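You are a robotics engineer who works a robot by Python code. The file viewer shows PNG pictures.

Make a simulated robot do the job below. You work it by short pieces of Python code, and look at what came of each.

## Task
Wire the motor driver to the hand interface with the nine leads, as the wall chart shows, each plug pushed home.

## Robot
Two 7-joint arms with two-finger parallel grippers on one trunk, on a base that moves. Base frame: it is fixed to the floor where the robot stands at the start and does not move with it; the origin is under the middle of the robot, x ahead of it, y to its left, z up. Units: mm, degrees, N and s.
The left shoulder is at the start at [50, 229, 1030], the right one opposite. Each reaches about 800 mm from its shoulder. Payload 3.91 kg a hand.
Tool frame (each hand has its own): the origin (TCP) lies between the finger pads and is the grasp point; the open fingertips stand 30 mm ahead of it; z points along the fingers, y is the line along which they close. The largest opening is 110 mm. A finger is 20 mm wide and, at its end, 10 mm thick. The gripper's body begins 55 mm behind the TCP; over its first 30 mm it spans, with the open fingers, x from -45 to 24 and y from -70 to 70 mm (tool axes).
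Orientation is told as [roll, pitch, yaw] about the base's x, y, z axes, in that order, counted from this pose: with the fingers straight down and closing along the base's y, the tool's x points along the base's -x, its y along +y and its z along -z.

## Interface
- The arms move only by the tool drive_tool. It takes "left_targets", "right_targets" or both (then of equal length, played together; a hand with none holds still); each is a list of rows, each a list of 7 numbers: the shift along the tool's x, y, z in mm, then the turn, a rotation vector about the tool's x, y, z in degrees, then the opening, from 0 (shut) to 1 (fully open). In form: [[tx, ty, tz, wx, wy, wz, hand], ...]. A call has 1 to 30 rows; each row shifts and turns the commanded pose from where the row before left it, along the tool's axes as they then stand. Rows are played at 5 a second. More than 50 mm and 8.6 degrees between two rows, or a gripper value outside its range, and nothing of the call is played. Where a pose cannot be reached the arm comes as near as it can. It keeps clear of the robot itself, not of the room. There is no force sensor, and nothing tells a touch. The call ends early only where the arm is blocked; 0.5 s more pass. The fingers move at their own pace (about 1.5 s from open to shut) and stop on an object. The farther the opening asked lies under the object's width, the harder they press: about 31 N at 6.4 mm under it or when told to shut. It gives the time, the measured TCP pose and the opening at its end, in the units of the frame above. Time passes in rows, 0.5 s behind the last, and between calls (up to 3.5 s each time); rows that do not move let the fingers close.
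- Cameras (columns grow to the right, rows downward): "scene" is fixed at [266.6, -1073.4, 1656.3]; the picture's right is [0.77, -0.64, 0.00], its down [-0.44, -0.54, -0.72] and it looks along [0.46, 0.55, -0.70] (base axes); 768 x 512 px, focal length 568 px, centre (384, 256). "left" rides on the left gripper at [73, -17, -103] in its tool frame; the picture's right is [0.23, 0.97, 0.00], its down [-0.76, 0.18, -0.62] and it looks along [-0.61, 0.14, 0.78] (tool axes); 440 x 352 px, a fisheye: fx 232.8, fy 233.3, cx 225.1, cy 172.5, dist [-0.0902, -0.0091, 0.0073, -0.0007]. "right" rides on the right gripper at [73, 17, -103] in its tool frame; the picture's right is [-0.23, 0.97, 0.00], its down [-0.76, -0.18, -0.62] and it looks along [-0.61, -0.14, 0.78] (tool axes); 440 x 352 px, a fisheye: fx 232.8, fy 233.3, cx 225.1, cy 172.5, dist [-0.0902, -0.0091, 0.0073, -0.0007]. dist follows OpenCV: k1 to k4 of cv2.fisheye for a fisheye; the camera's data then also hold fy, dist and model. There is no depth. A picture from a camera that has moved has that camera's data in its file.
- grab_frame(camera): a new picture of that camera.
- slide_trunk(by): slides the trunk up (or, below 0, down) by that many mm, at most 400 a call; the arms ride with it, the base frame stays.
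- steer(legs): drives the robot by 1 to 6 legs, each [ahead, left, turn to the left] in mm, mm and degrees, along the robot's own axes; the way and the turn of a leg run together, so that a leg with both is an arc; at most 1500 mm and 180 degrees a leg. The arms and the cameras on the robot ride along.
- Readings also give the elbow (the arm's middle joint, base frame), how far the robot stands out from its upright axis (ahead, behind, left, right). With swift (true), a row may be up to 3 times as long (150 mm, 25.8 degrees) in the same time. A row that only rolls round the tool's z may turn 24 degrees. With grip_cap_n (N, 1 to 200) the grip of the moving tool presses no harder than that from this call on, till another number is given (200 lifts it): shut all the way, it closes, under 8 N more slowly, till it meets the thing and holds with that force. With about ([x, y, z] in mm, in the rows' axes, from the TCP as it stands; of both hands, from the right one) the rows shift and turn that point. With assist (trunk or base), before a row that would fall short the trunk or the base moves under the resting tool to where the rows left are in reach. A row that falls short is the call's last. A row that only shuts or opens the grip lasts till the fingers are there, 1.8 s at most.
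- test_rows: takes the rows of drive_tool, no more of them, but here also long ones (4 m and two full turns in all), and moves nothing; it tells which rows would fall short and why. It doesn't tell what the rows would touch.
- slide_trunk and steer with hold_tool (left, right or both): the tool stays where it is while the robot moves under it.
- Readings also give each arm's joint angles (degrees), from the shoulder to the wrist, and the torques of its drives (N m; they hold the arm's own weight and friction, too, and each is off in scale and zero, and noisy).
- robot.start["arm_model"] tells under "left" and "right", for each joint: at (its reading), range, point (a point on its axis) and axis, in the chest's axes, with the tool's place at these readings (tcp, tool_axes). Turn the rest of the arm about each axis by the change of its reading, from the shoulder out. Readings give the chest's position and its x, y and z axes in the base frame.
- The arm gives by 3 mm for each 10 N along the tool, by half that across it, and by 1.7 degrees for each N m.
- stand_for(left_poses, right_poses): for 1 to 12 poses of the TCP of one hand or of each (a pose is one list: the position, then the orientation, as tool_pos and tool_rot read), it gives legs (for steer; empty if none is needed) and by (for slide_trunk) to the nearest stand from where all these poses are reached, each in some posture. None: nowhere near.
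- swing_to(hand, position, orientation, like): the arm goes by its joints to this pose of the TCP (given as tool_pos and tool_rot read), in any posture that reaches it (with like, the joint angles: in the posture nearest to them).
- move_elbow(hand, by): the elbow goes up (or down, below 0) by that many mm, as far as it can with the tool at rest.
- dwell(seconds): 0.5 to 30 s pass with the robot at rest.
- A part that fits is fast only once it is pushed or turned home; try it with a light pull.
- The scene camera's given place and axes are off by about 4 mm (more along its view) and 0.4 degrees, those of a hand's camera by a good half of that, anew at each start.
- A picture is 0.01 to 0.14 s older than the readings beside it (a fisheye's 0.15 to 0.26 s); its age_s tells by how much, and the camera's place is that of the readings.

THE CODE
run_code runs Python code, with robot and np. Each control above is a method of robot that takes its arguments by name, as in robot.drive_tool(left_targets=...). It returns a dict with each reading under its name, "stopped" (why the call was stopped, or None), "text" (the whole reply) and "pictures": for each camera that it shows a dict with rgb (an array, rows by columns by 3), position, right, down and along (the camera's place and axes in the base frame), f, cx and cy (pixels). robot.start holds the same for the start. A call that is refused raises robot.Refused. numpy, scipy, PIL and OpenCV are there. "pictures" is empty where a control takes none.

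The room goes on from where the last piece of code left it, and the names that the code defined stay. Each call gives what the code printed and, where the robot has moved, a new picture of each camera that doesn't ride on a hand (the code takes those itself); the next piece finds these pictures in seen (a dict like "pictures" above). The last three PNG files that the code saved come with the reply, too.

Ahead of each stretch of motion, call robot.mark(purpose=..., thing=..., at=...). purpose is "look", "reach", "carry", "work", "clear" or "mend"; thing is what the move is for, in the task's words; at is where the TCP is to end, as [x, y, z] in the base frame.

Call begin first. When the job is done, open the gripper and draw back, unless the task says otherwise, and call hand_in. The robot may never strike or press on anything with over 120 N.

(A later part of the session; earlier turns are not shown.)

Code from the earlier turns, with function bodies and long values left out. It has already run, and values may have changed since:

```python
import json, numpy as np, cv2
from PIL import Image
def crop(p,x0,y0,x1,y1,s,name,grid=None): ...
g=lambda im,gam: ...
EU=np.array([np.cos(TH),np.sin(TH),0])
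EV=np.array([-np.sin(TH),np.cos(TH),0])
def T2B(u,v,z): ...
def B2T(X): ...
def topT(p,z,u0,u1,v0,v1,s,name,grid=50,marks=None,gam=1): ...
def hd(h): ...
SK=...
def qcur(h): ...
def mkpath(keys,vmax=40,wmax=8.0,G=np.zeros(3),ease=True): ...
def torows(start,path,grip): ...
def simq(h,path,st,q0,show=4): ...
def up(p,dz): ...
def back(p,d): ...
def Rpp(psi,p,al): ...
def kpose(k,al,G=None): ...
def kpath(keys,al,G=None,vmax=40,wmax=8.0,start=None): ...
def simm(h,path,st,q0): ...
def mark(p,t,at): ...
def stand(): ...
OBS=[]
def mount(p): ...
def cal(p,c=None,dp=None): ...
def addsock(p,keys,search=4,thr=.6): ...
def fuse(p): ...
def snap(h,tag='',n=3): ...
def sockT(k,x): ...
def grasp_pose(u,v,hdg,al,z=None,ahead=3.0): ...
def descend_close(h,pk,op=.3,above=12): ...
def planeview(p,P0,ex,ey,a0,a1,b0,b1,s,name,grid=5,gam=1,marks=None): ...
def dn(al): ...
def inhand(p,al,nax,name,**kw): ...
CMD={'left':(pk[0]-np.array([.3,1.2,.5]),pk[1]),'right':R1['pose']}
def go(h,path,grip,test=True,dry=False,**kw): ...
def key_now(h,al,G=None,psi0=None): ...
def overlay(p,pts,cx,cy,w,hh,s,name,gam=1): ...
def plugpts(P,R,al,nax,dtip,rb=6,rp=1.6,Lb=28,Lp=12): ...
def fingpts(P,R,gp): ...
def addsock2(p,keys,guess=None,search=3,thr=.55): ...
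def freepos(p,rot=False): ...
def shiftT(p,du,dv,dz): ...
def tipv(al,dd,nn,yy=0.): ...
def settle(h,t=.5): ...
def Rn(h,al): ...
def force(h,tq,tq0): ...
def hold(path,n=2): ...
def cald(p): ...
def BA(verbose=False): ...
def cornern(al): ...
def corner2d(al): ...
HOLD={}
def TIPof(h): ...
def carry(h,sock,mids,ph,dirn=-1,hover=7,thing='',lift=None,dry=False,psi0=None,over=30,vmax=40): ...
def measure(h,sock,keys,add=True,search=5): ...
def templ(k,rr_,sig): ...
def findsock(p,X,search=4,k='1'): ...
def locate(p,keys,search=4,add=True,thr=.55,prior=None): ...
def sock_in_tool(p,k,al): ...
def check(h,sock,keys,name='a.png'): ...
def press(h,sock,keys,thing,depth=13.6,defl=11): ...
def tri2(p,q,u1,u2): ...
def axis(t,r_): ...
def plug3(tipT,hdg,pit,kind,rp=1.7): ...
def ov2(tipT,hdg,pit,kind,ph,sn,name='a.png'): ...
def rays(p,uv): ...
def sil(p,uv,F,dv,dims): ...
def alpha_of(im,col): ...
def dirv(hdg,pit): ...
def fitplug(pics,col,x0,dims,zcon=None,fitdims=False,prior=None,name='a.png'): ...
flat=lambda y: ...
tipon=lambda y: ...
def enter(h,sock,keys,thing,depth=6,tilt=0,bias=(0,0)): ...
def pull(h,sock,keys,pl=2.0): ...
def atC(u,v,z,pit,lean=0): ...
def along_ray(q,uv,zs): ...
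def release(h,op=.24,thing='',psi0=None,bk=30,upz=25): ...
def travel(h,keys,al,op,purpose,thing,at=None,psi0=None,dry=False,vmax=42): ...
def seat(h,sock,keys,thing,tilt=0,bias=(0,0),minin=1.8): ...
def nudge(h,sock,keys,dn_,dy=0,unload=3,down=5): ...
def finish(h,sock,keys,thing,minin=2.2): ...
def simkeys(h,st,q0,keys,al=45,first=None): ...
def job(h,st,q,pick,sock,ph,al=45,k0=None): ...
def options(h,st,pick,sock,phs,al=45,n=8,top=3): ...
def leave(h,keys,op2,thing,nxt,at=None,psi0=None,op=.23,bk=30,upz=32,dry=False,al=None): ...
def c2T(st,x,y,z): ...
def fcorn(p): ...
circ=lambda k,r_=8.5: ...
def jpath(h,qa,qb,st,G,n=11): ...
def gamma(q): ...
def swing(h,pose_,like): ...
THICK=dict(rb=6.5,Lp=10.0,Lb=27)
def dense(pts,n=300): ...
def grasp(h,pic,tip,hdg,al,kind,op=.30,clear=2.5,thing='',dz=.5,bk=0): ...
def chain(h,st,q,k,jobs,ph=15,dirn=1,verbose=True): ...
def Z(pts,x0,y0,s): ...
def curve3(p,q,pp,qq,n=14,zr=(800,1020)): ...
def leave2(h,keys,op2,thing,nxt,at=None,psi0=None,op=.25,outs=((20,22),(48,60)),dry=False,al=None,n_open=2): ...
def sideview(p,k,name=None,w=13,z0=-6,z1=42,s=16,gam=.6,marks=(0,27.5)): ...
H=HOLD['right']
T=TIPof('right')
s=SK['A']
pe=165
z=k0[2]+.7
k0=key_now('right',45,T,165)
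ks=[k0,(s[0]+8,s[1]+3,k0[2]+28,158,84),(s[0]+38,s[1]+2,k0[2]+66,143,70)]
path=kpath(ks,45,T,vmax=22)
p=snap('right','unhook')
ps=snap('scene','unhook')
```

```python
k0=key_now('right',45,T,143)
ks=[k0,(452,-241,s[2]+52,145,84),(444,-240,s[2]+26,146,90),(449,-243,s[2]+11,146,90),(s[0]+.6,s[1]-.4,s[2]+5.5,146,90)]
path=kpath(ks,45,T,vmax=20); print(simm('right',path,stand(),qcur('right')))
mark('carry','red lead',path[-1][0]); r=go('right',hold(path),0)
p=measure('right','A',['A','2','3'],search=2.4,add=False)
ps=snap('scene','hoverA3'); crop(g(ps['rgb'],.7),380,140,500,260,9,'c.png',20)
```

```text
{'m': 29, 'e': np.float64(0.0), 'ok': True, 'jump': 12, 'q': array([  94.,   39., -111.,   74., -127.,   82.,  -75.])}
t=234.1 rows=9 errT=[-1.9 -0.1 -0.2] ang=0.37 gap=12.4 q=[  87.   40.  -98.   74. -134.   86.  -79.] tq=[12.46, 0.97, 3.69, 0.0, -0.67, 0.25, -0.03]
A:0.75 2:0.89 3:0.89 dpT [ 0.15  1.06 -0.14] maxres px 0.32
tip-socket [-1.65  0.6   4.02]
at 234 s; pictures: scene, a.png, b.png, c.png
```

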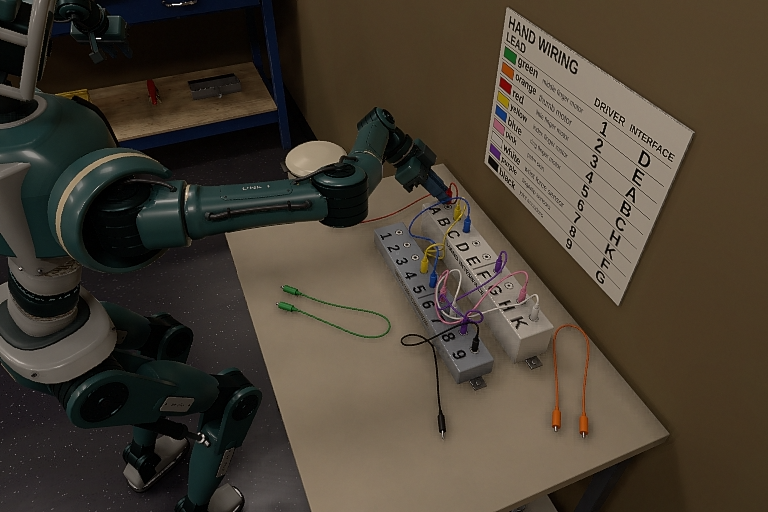

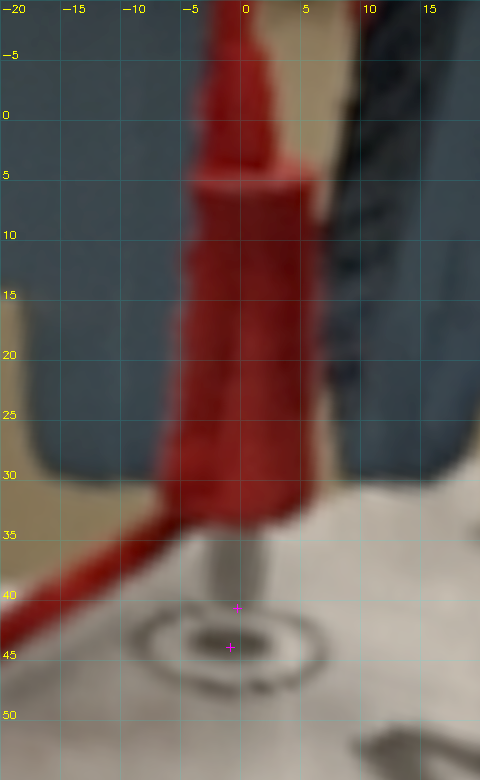

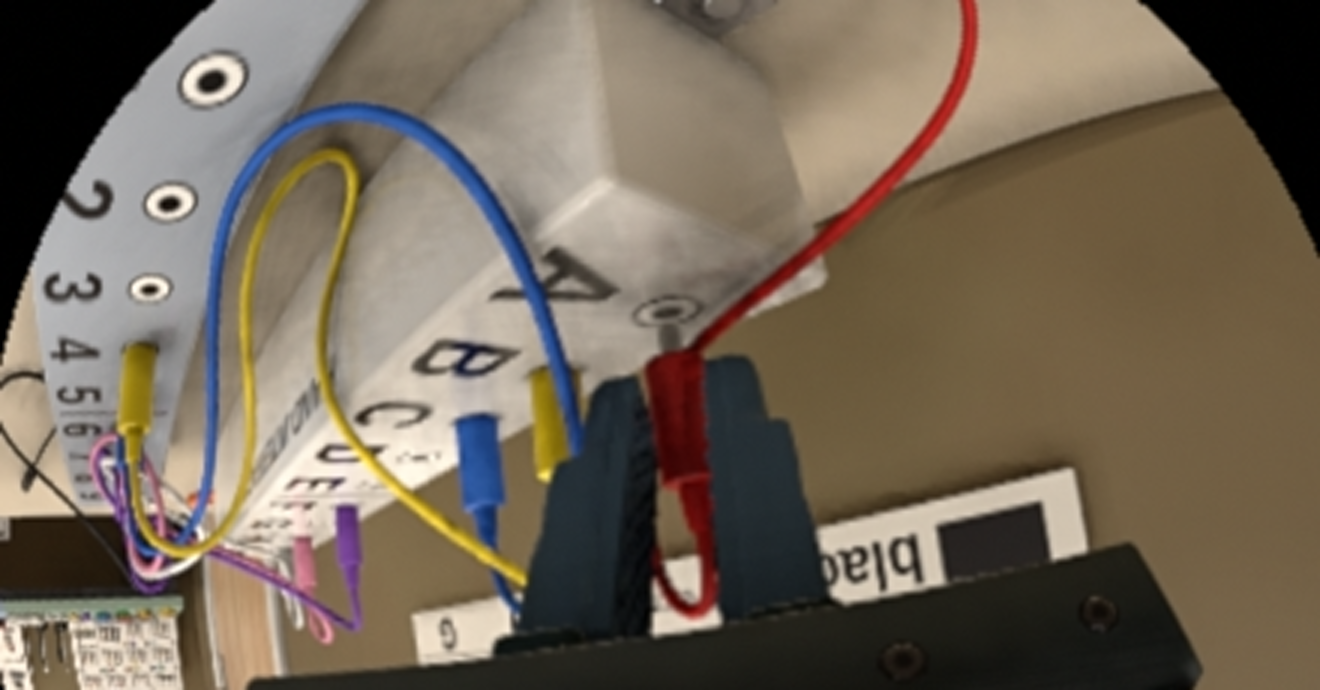

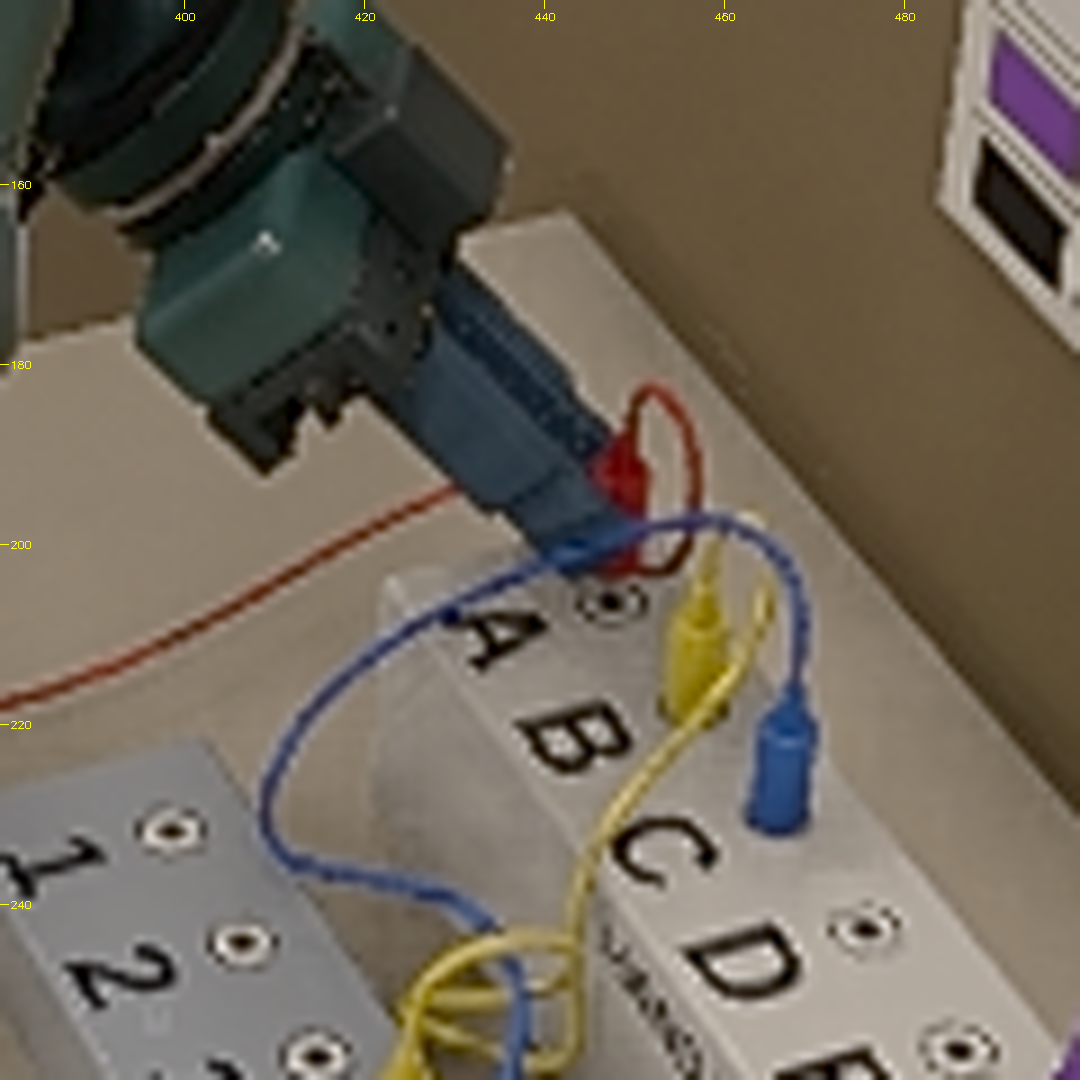

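```python
HOLD['right'].update(d=40.9,y=.4)
ok=seat('right','A',['1','2','3'],'red lead'); print(ok)
p=HOLD['right']['last']; Image.fromarray(np.hstack([sideview(p,'A'),sideview(p,'B'),sideview(p,'4')])).save('c.png')
```

```text
t=235.4 rows=6 errT=[-1.7  0.2  4.2] ang=0.53 gap=12.4 q=[  86.   40.  -99.   74. -135.   85.  -78.] tq=[9.08, 0.04, 2.5, 0.44, 0.47, -0.34, 0.03]
1:0.85 2:0.88 3:0.89 dpT [-0.02 -0.29  0.17] maxres px 0.04
tip-socket [ 1.27 -0.71  0.11] deflT [ 0.6 -0.7  4.8] F [-1.2 -1.2  6.9] chest [-11.   3.] sock(d,n,y) [40.99 19.65  0.28]
NOT IN
False
at 235 s; pictures: scene, a.png, c.png
```

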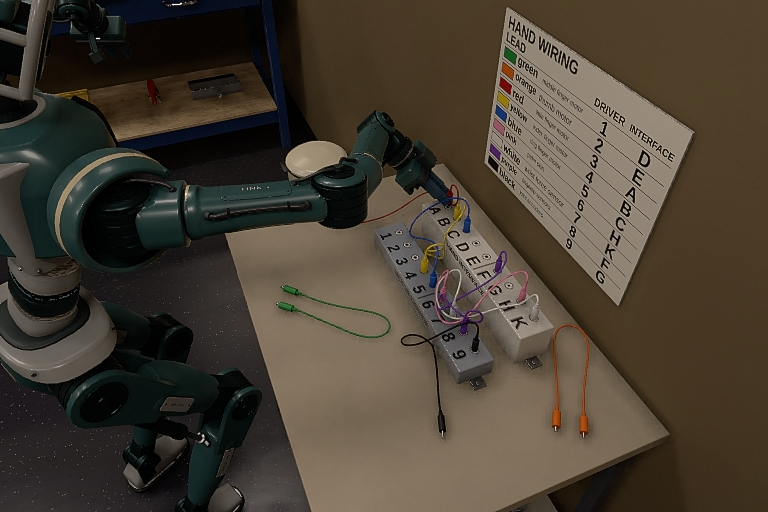

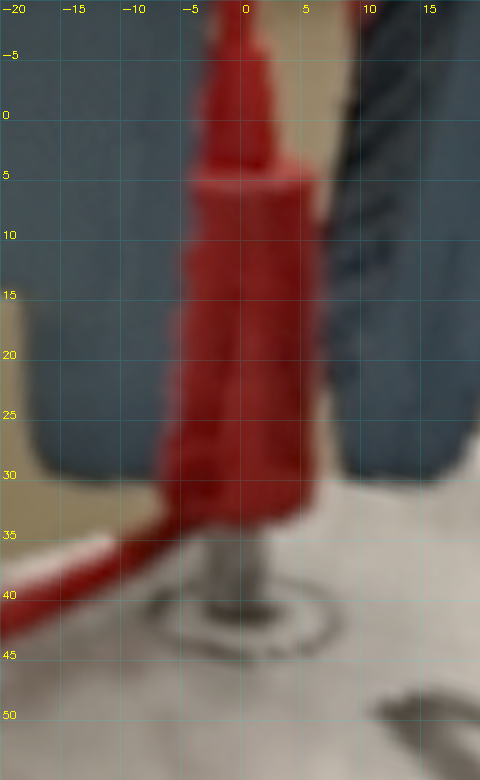

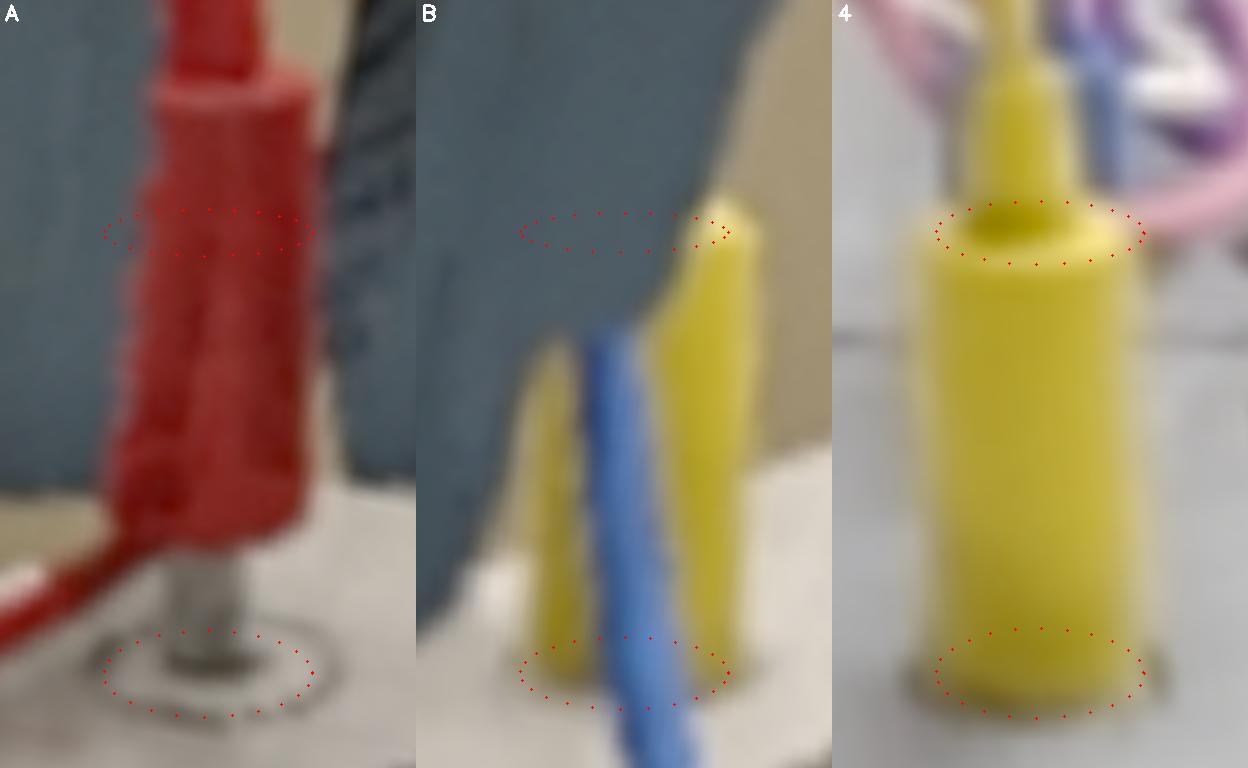

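```python
nudge('right','A',['1','2','3'],-2.4,0,unload=3.5,down=4.5)
H=HOLD['right']
if H['e'][2]<-1.8:
    print(finish('right','A',['1','2','3'],'red lead',minin=1.8))
    p=H['last']; Image.fromarray(np.hstack([sideview(p,'A'),sideview(p,'B'),sideview(p,'C')])).save('c.png')
```

```text
t=236.7 rows=6 errT=[0.6 0.3 2.8] ang=0.36 gap=12.4 q=[  86.   40.  -99.   73. -135.   85.  -78.] tq=[10.38, -0.81, 3.2, 0.35, 0.1, -0.8, 0.05]
1:0.85 2:0.88 3:0.88 dpT [-0.93 -0.53  0.09] maxres px 0.13
tip-socket [-0.19  0.3  -2.18] deflT [ 1.4 -1.   3.6] F [-3.7 -1.6  5.9] chest [-7.  0.] sock(d,n,y) [38.72 21.44  0.26]
t=237.8 rows=5 errT=[-1.1  0.1 10.9] ang=1.55 gap=12.4 q=[  85.   39.  -99.   73. -136.   85.  -76.] tq=[4.56, -1.97, 1.36, 1.06, 2.04, -2.28, 0.1]
1:0.86 2:0.88 3:0.87 dpT [-0.73 -0.15 -1.04] maxres px 0.08
tip-socket [-0.18 -0.53 -8.8 ] deflT [ 0.1 -1.  11.6] F [-7.8 -3.2 19.2] chest [-26.   6.] sock(d,n,y) [32.1  21.21  1.02]
t=238.7 rows=4 errT=[-0.3 -0.3 -2.4] ang=0.29 gap=12.4 q=[  86.   40.  -99.   73. -135.   85.  -78.] tq=[14.85, -0.27, 4.69, -0.06, -1.1, -0.43, -0.04]
1:0.85 2:0.88 3:0.86 dpT [-0.72  0.56  0.51] maxres px 0.1
tip-socket [-0.27  0.45 -8.68] deflT [ 1.1 -0.6 -1.3] F [-3.4 -1.  -1.7] chest [ 3. -4.] sock(d,n,y) [32.22 21.58  0.2 ]
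moved out by 0.12
True
at 239 s; pictures: scene, a.png, b.png, c.png
```

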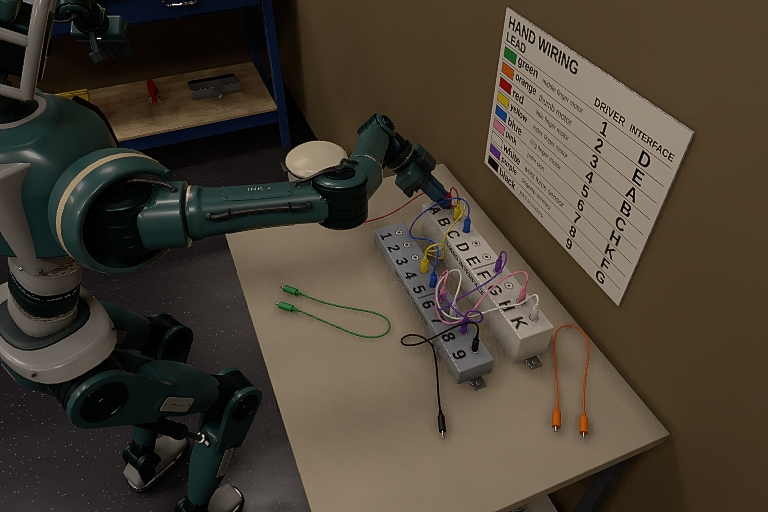

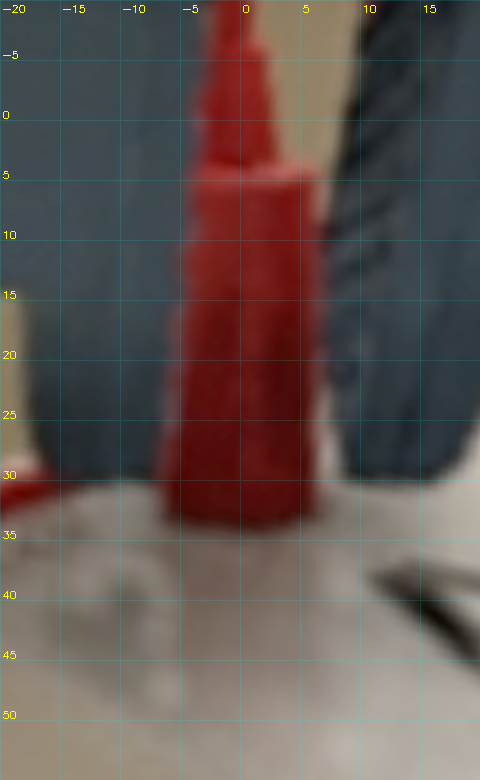

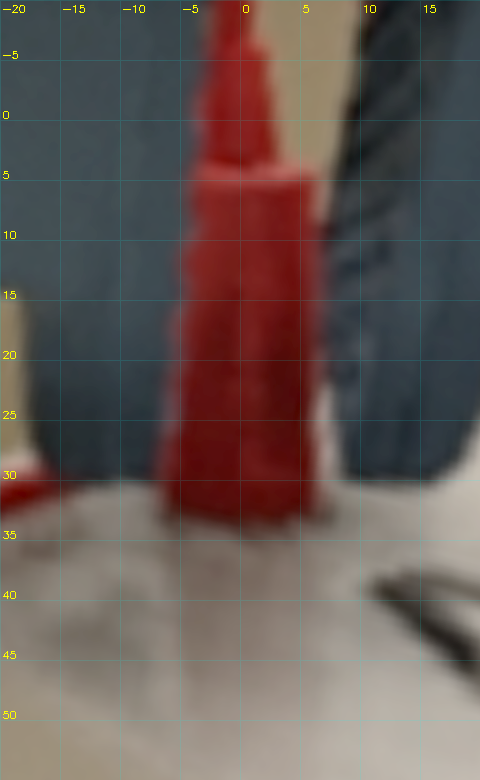

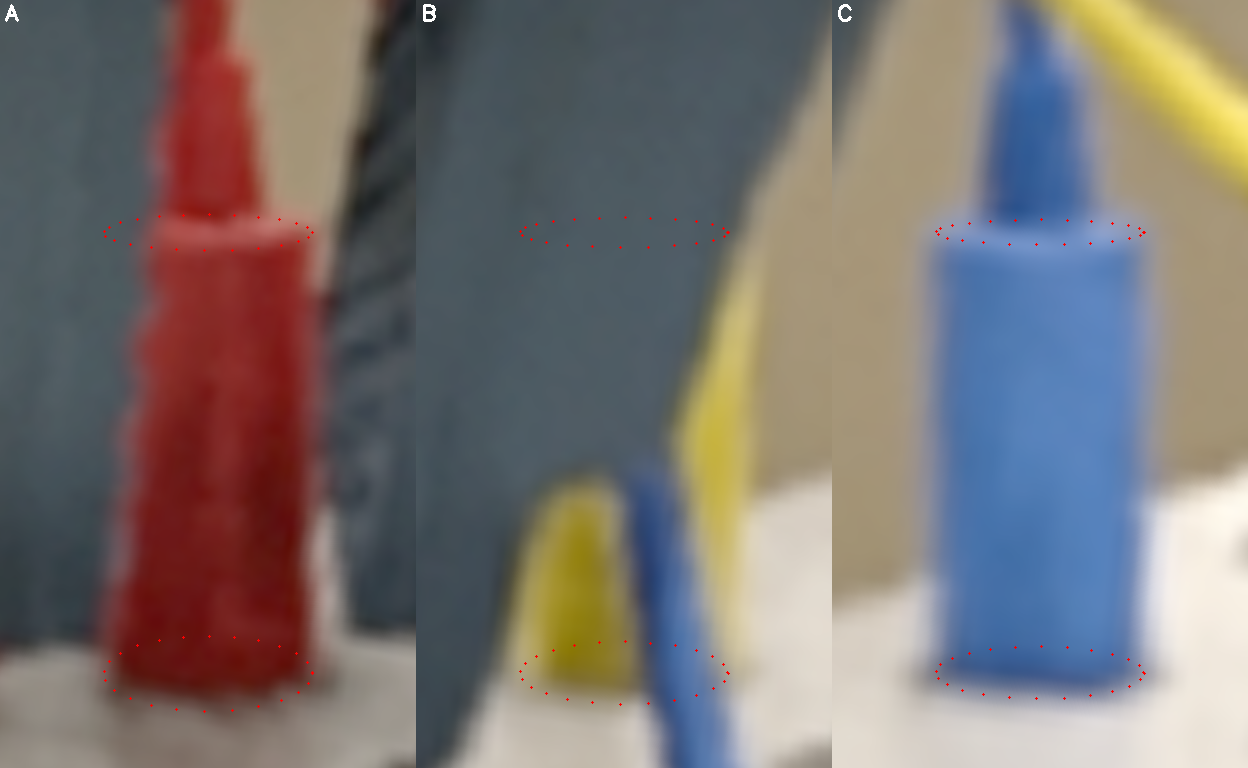

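```python
p=snap('right','inA b',n=10)
def foot(p,nax=21,gam=.6):
    P,R=p['pose']; d_,n_=dn(45); return planeview(cal(p),P+R@(n_*nax),-R[:,1],R@d_,-12,12,24,42,16,None,gam=gam)
def tags(t): return [o for o in OBS if o['tag']==t]
ims=[[foot(tags(t)[i]) for t in ('in 5','in C','in B','in A')] for i in (-2,-1)]; ims[1][3]=foot(p)
Image.fromarray(np.vstack([np.hstack(x) for x in ims])).save('a.png')
for t in ('in 5','in C','in B','in 4','in A'):
    print(t,[ (B2T(o['pose'][0])[2]-SK[t[-1]][2]).round(2) for o in tags(t)])
```

```text
in 5 [np.float64(37.41), np.float64(30.17), np.float64(30.12)]
in C [np.float64(36.83), np.float64(29.65), np.float64(29.3)]
in B [np.float64(38.63), np.float64(30.61), np.float64(31.82)]
in 4 [np.float64(38.07), np.float64(29.83), np.float64(31.3)]
in A [np.float64(40.57), np.float64(38.42), np.float64(32.5), np.float64(31.67)]
at 239 s; pictures: a.png
```

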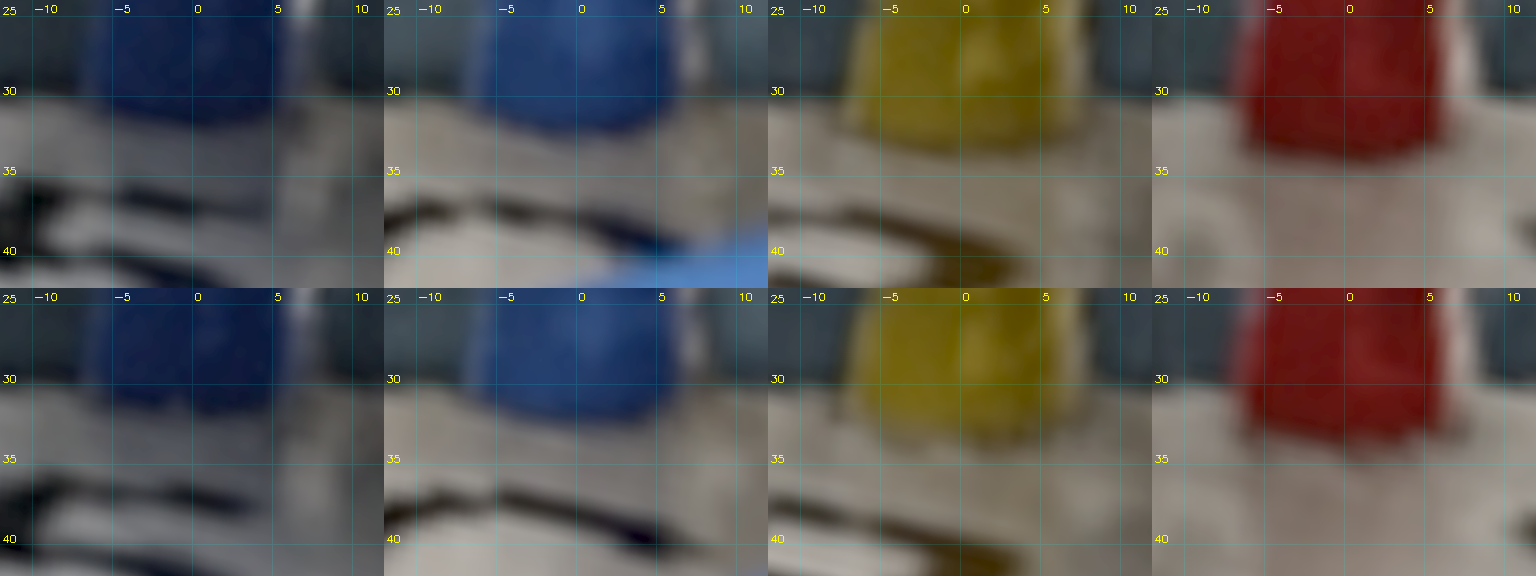

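```python
pu=[o for o in OBS if o['tag']=='unhook' and o['cam']=='scene'][-1]; ps=snap('scene','inA')
Image.fromarray(np.hstack([topT(cal(x),806.5,190,330,-200,-80,5,None,10,gam=.75) for x in (pu,ps)])).save('a.png')
```

```text
at 239 s; pictures: a.png
```

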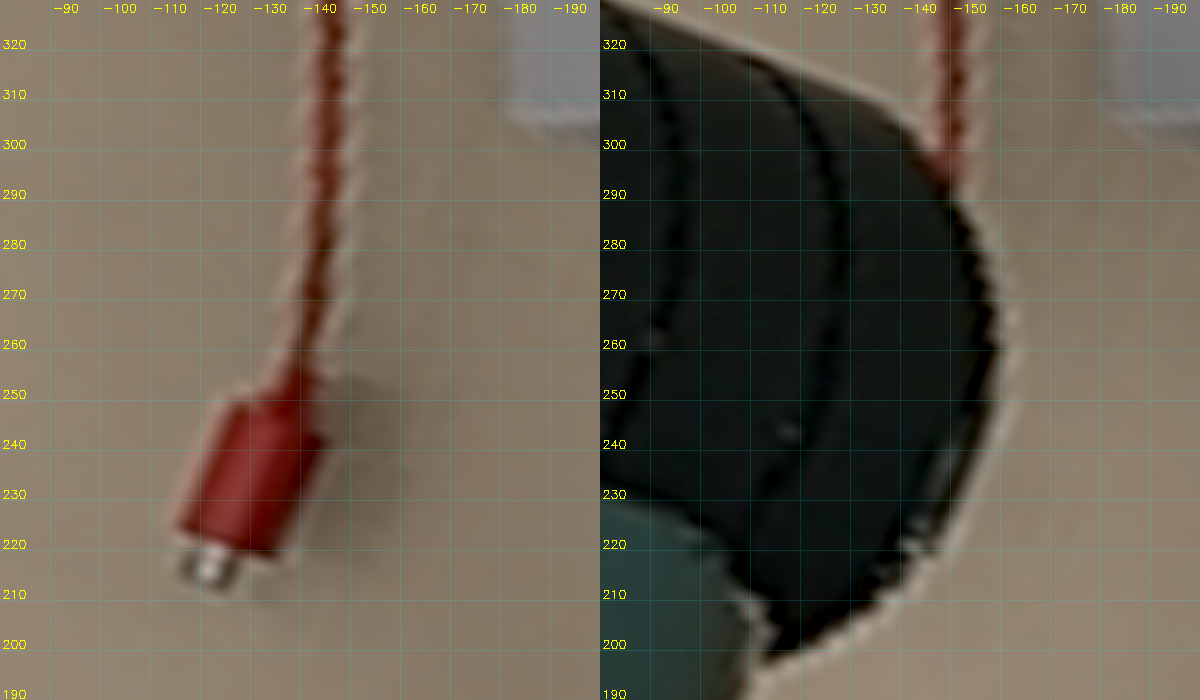

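```python
def clear(h,keys,thing,psi0,op=.25,outs=((20,22),(45,55)),al=None,n_open=2):
    al=al or HOLD[h]['al']; k0=key_now(h,al,psi0=psi0); b=hd(k0[3]); b=np.array([b@EU,b@EV])
    ks=[k0]+[(k0[0]+x*b[0],k0[1]+x*b[1],k0[2]+z,k0[3],k0[4]) for x,z in outs]+list(keys); path=kpath(ks,al,vmax=42,wmax=8.3)
    print(simm(h,path,stand(),qcur(h)))
    if not go(h,path,op,dry=True): return None
    mark('clear',thing,path[-1][0]); return go(h,[CMD[h]]*n_open+hold(path,1),op,test=False)
r=clear('right',[(290,-168,955,151,38)],'red lead',146)
p=snap('right','mid r2'); topT(cal(p),806.5,130,300,-200,-50,5,'a.png',10); crop(g(p['rgb'],.8),0,0,440,260,3,'b.png',20)
ps=snap('scene','afterA'); crop(g(ps['rgb'],.7),380,140,500,260,9,'c.png',20)
```

```text
{'m': 22, 'e': np.float64(0.0), 'ok': True, 'jump': 8, 'q': array([100.,  46., -98.,  82., -76.,  90., -87.])}
test ok 10
t=241.7 rows=13 errT=[-0.3  0.1  0.6] ang=0.14 gap=27.7 q=[ 86.  45. -76.  82. -87. 100. -86.] tq=[12.25, 0.26, 3.86, 0.45, 0.08, 0.03, -0.07]
at 242 s; pictures: scene, a.png, b.png, c.png
```

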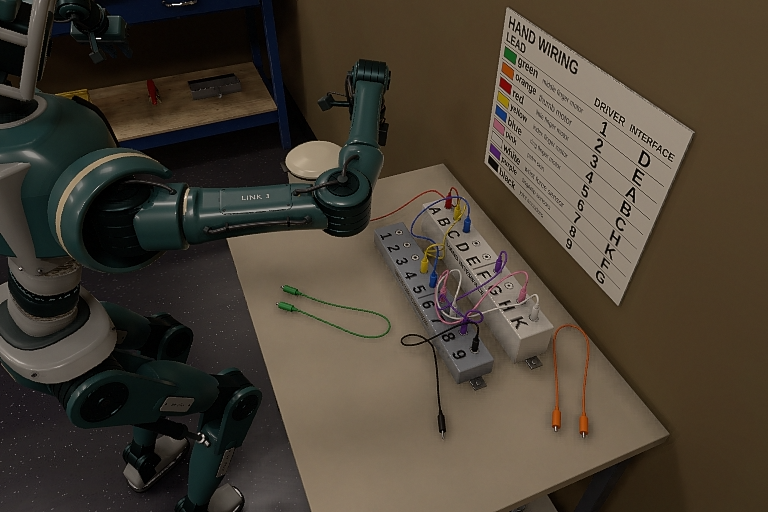

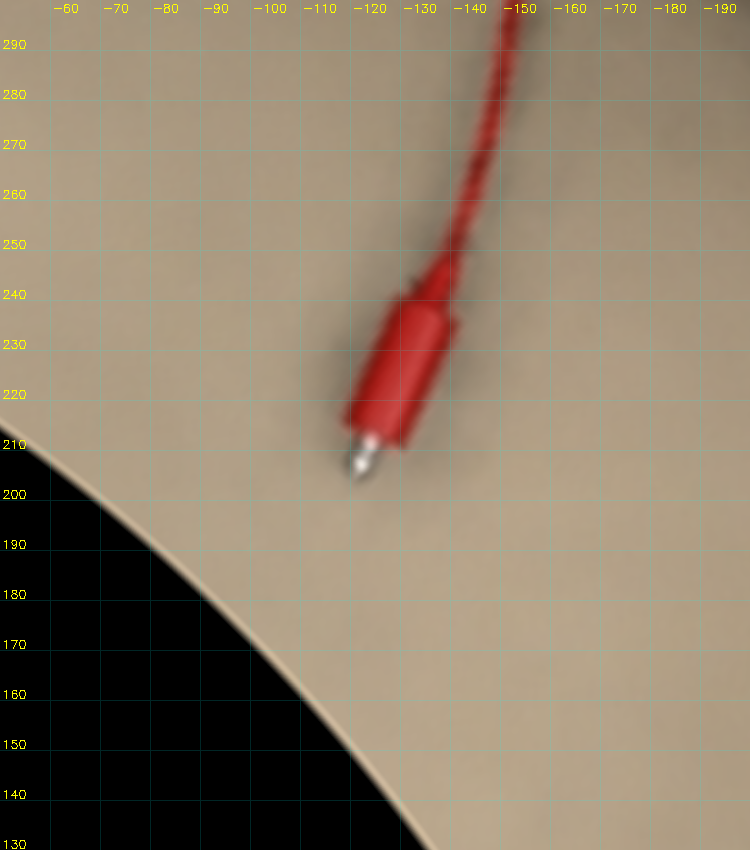

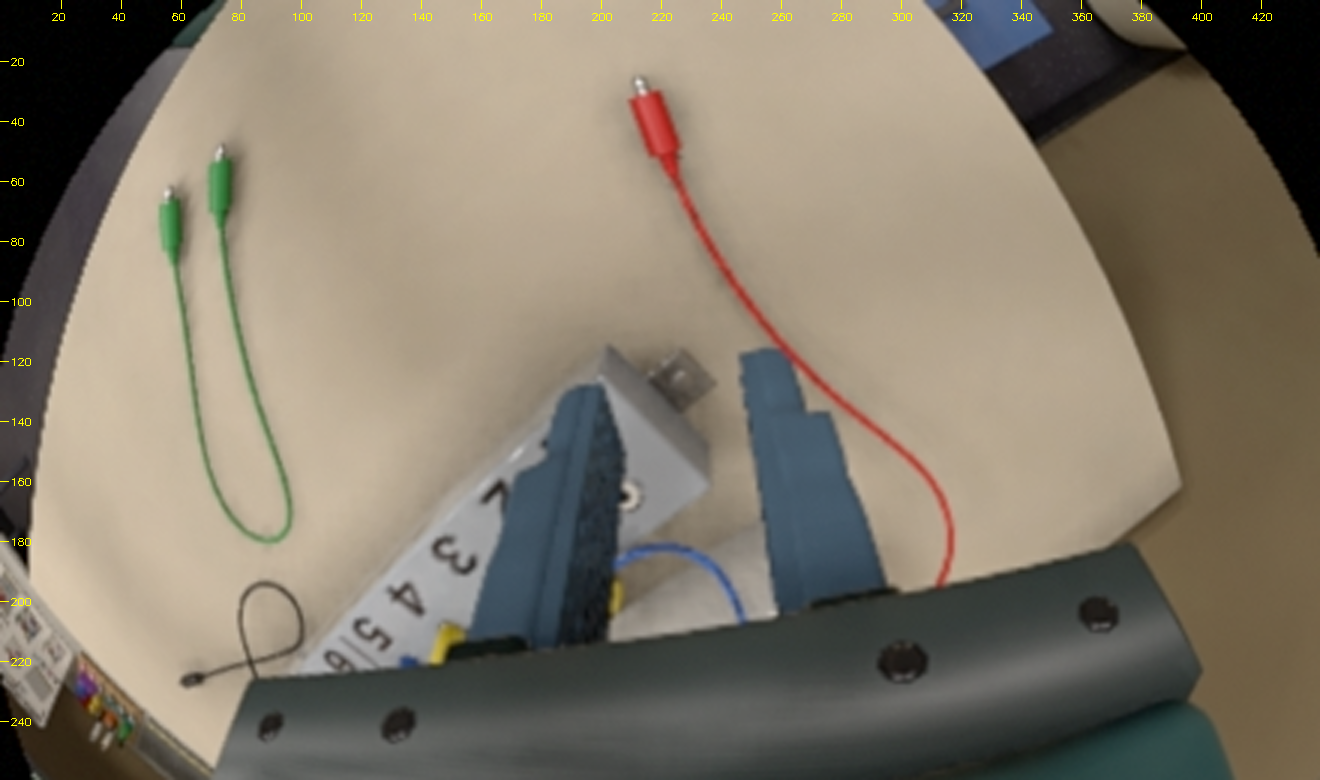

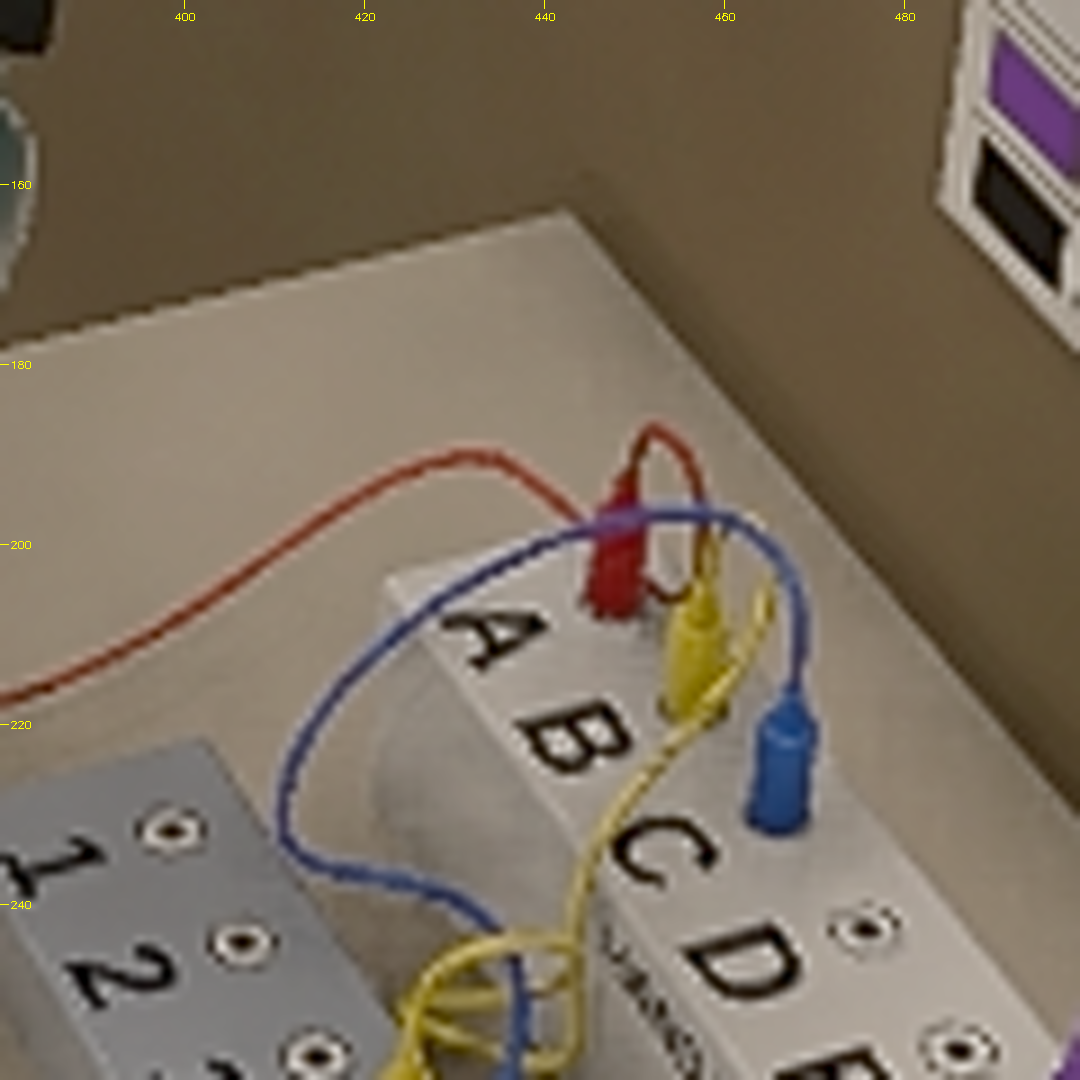

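```python
r=travel('right',[(234,-135,885,157,4),(226,-130,851,157.5,0)],45,.28,'reach','red lead',at=T2B(226,-130,820),psi0=151)
py=snap('right','pre r2'); topT(cal(py),806.5,195,255,-160,-100,14,'a.png',5)
```

```text
t=244.0 rows=9 errT=[-0.7 -0.8 -0.3] ang=0.37 gap=30.3 q=[  68.   37.  -71.   61.  -65.  100. -106.] tq=[12.47, 2.68, 3.5, 1.49, 0.64, 0.24, 0.03]
at 244 s; pictures: scene, a.png
```

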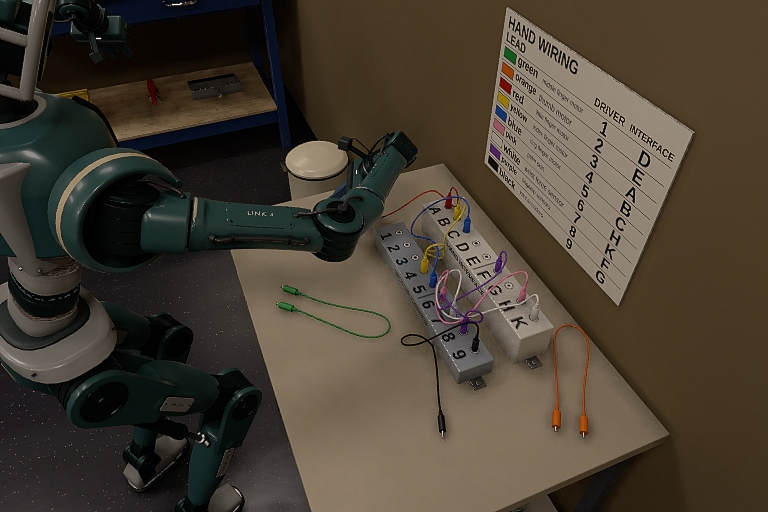

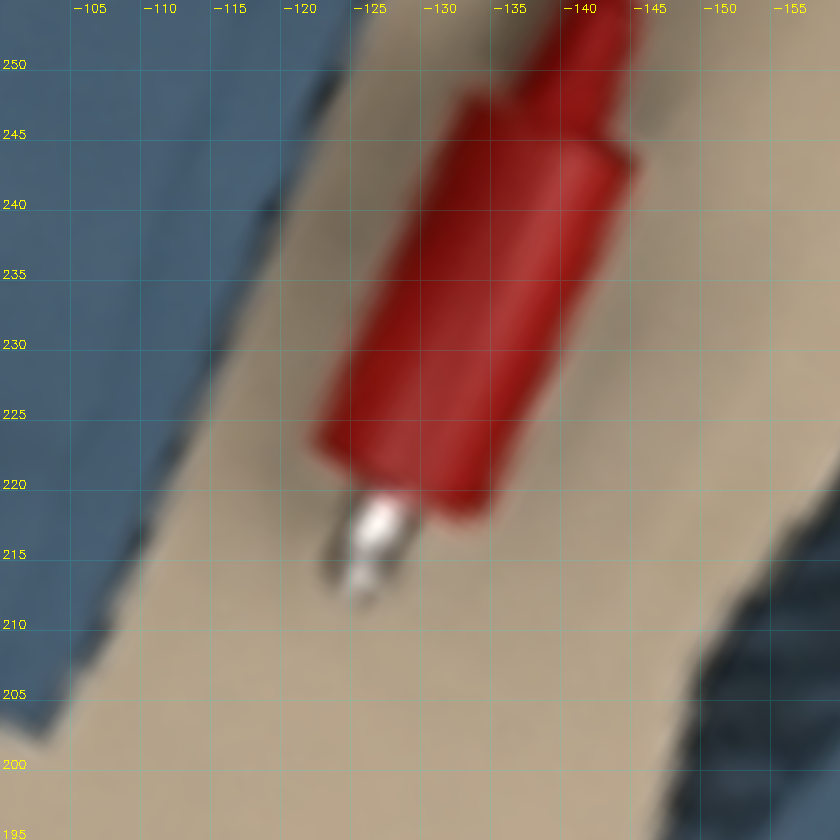

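```python
r=grasp('right',py,(211.8,-125),156.2,45,THICK,op=.276,thing='red lead',dz=.6)
```

```text
t=246.1 rows=7 errT=[-1.1  0.4 -1.4] ang=0.26 gap=12.5 q=[  65.   34.  -72.   53.  -67.   98. -112.] tq=[12.52, 2.38, 3.24, 1.47, 0.67, 0.39, -0.02]
corner z 800.16 chest [0.0, 0.0, 1.0] n 21.639763339872225 d 40.7842712474619
at 246 s; pictures: scene, a.png, b.png
```

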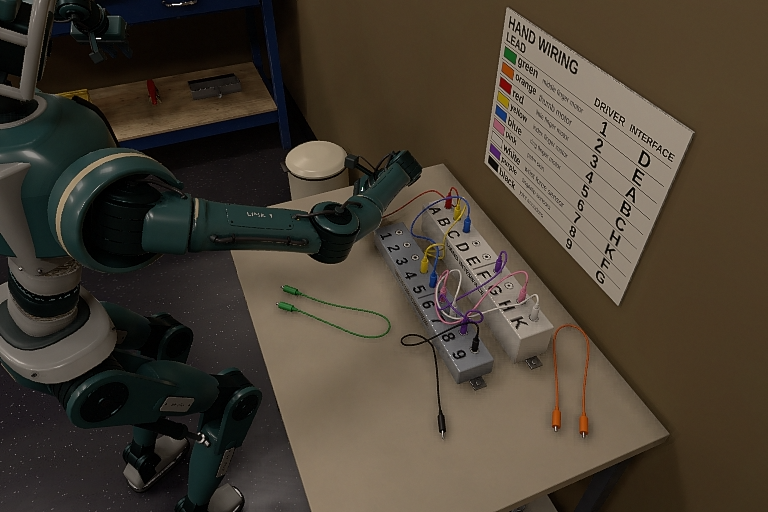

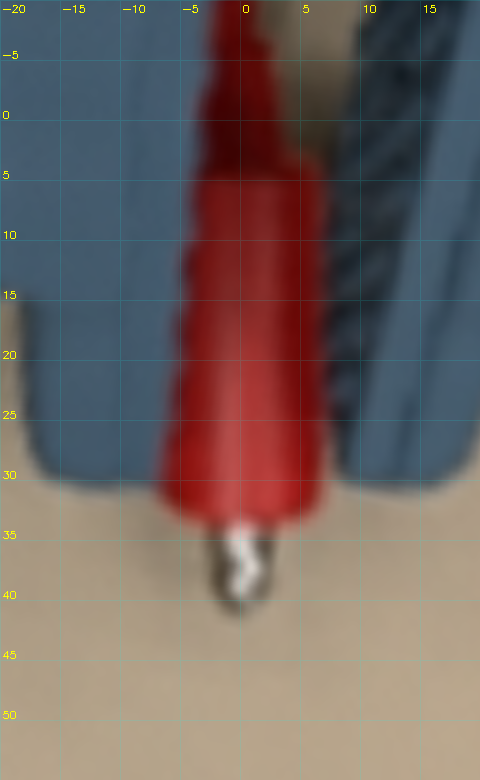

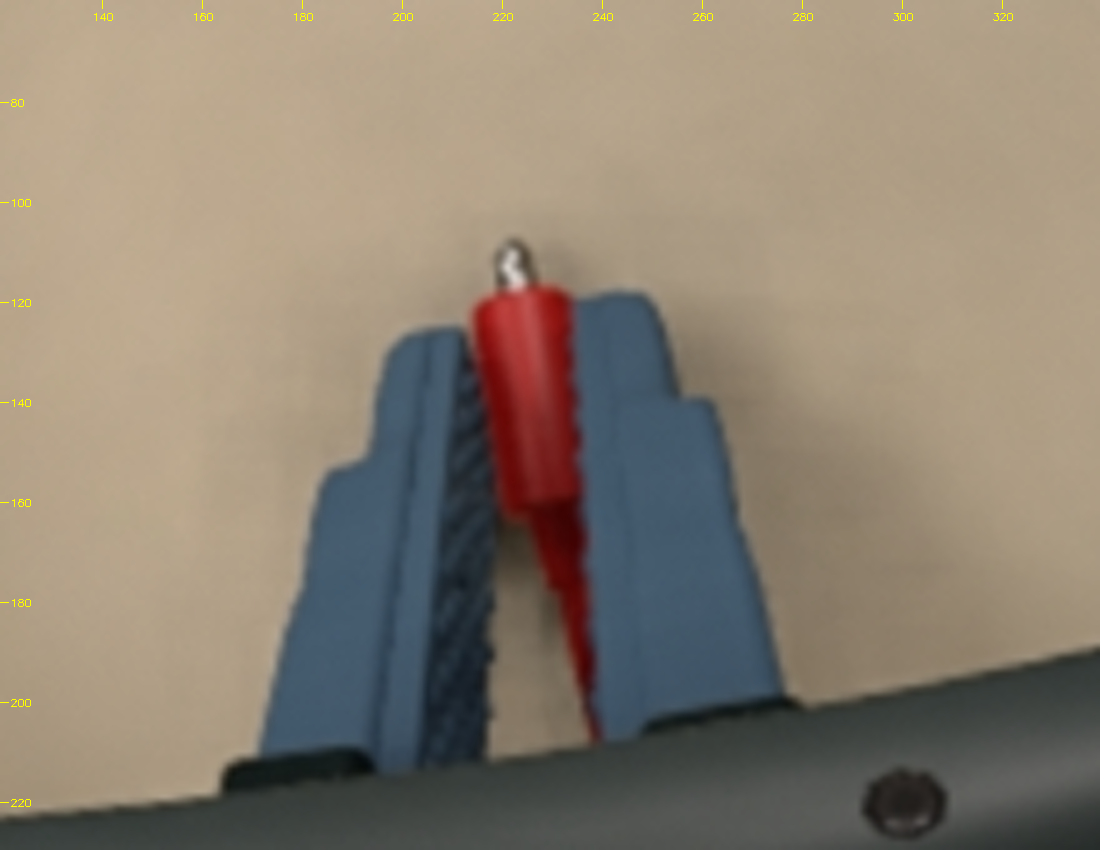

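```python
HOLD['right'].update(d=40.8,n=20.9,y=.1)
mids=[(290,-195,915,170,45),(340,-288,920,188,85)]
if carry('right','3',mids,12,dirn=1,hover=5.5,psi0=156,lift=(12,-8,35),thing='red lead',dry=True):
  r=carry('right','3',mids,12,dirn=1,hover=5.5,psi0=156,lift=(12,-8,35),thing='red lead')
  if r:
    p=measure('right','3',['1','2','3'],search=3)
    ps=snap('scene','hover3'); crop(g(ps['rgb'],.7),340,140,540,330,6,'c.png',20)
```

```text
{'m': 17, 'e': np.float64(0.0), 'ok': True, 'jump': 9, 'q': array([  70.,   85.,  -91.,  119., -147.,   51., -106.])}
test ok 16
t=249.8 rows=18 errT=[-0.9  1.2 -1.7] ang=0.13 gap=12.5 q=[  69.   84.  -89.  119. -147.   51. -106.] tq=[6.44, 3.74, 4.23, 0.94, -0.47, -0.17, -0.02]
1:0.81 2:0.84 3:0.70 dpT [ 0.07 -1.17  1.6 ] maxres px 0.09
tip-socket [-0.8  -0.16  5.2 ]
at 250 s; pictures: scene, a.png, b.png, c.png
```

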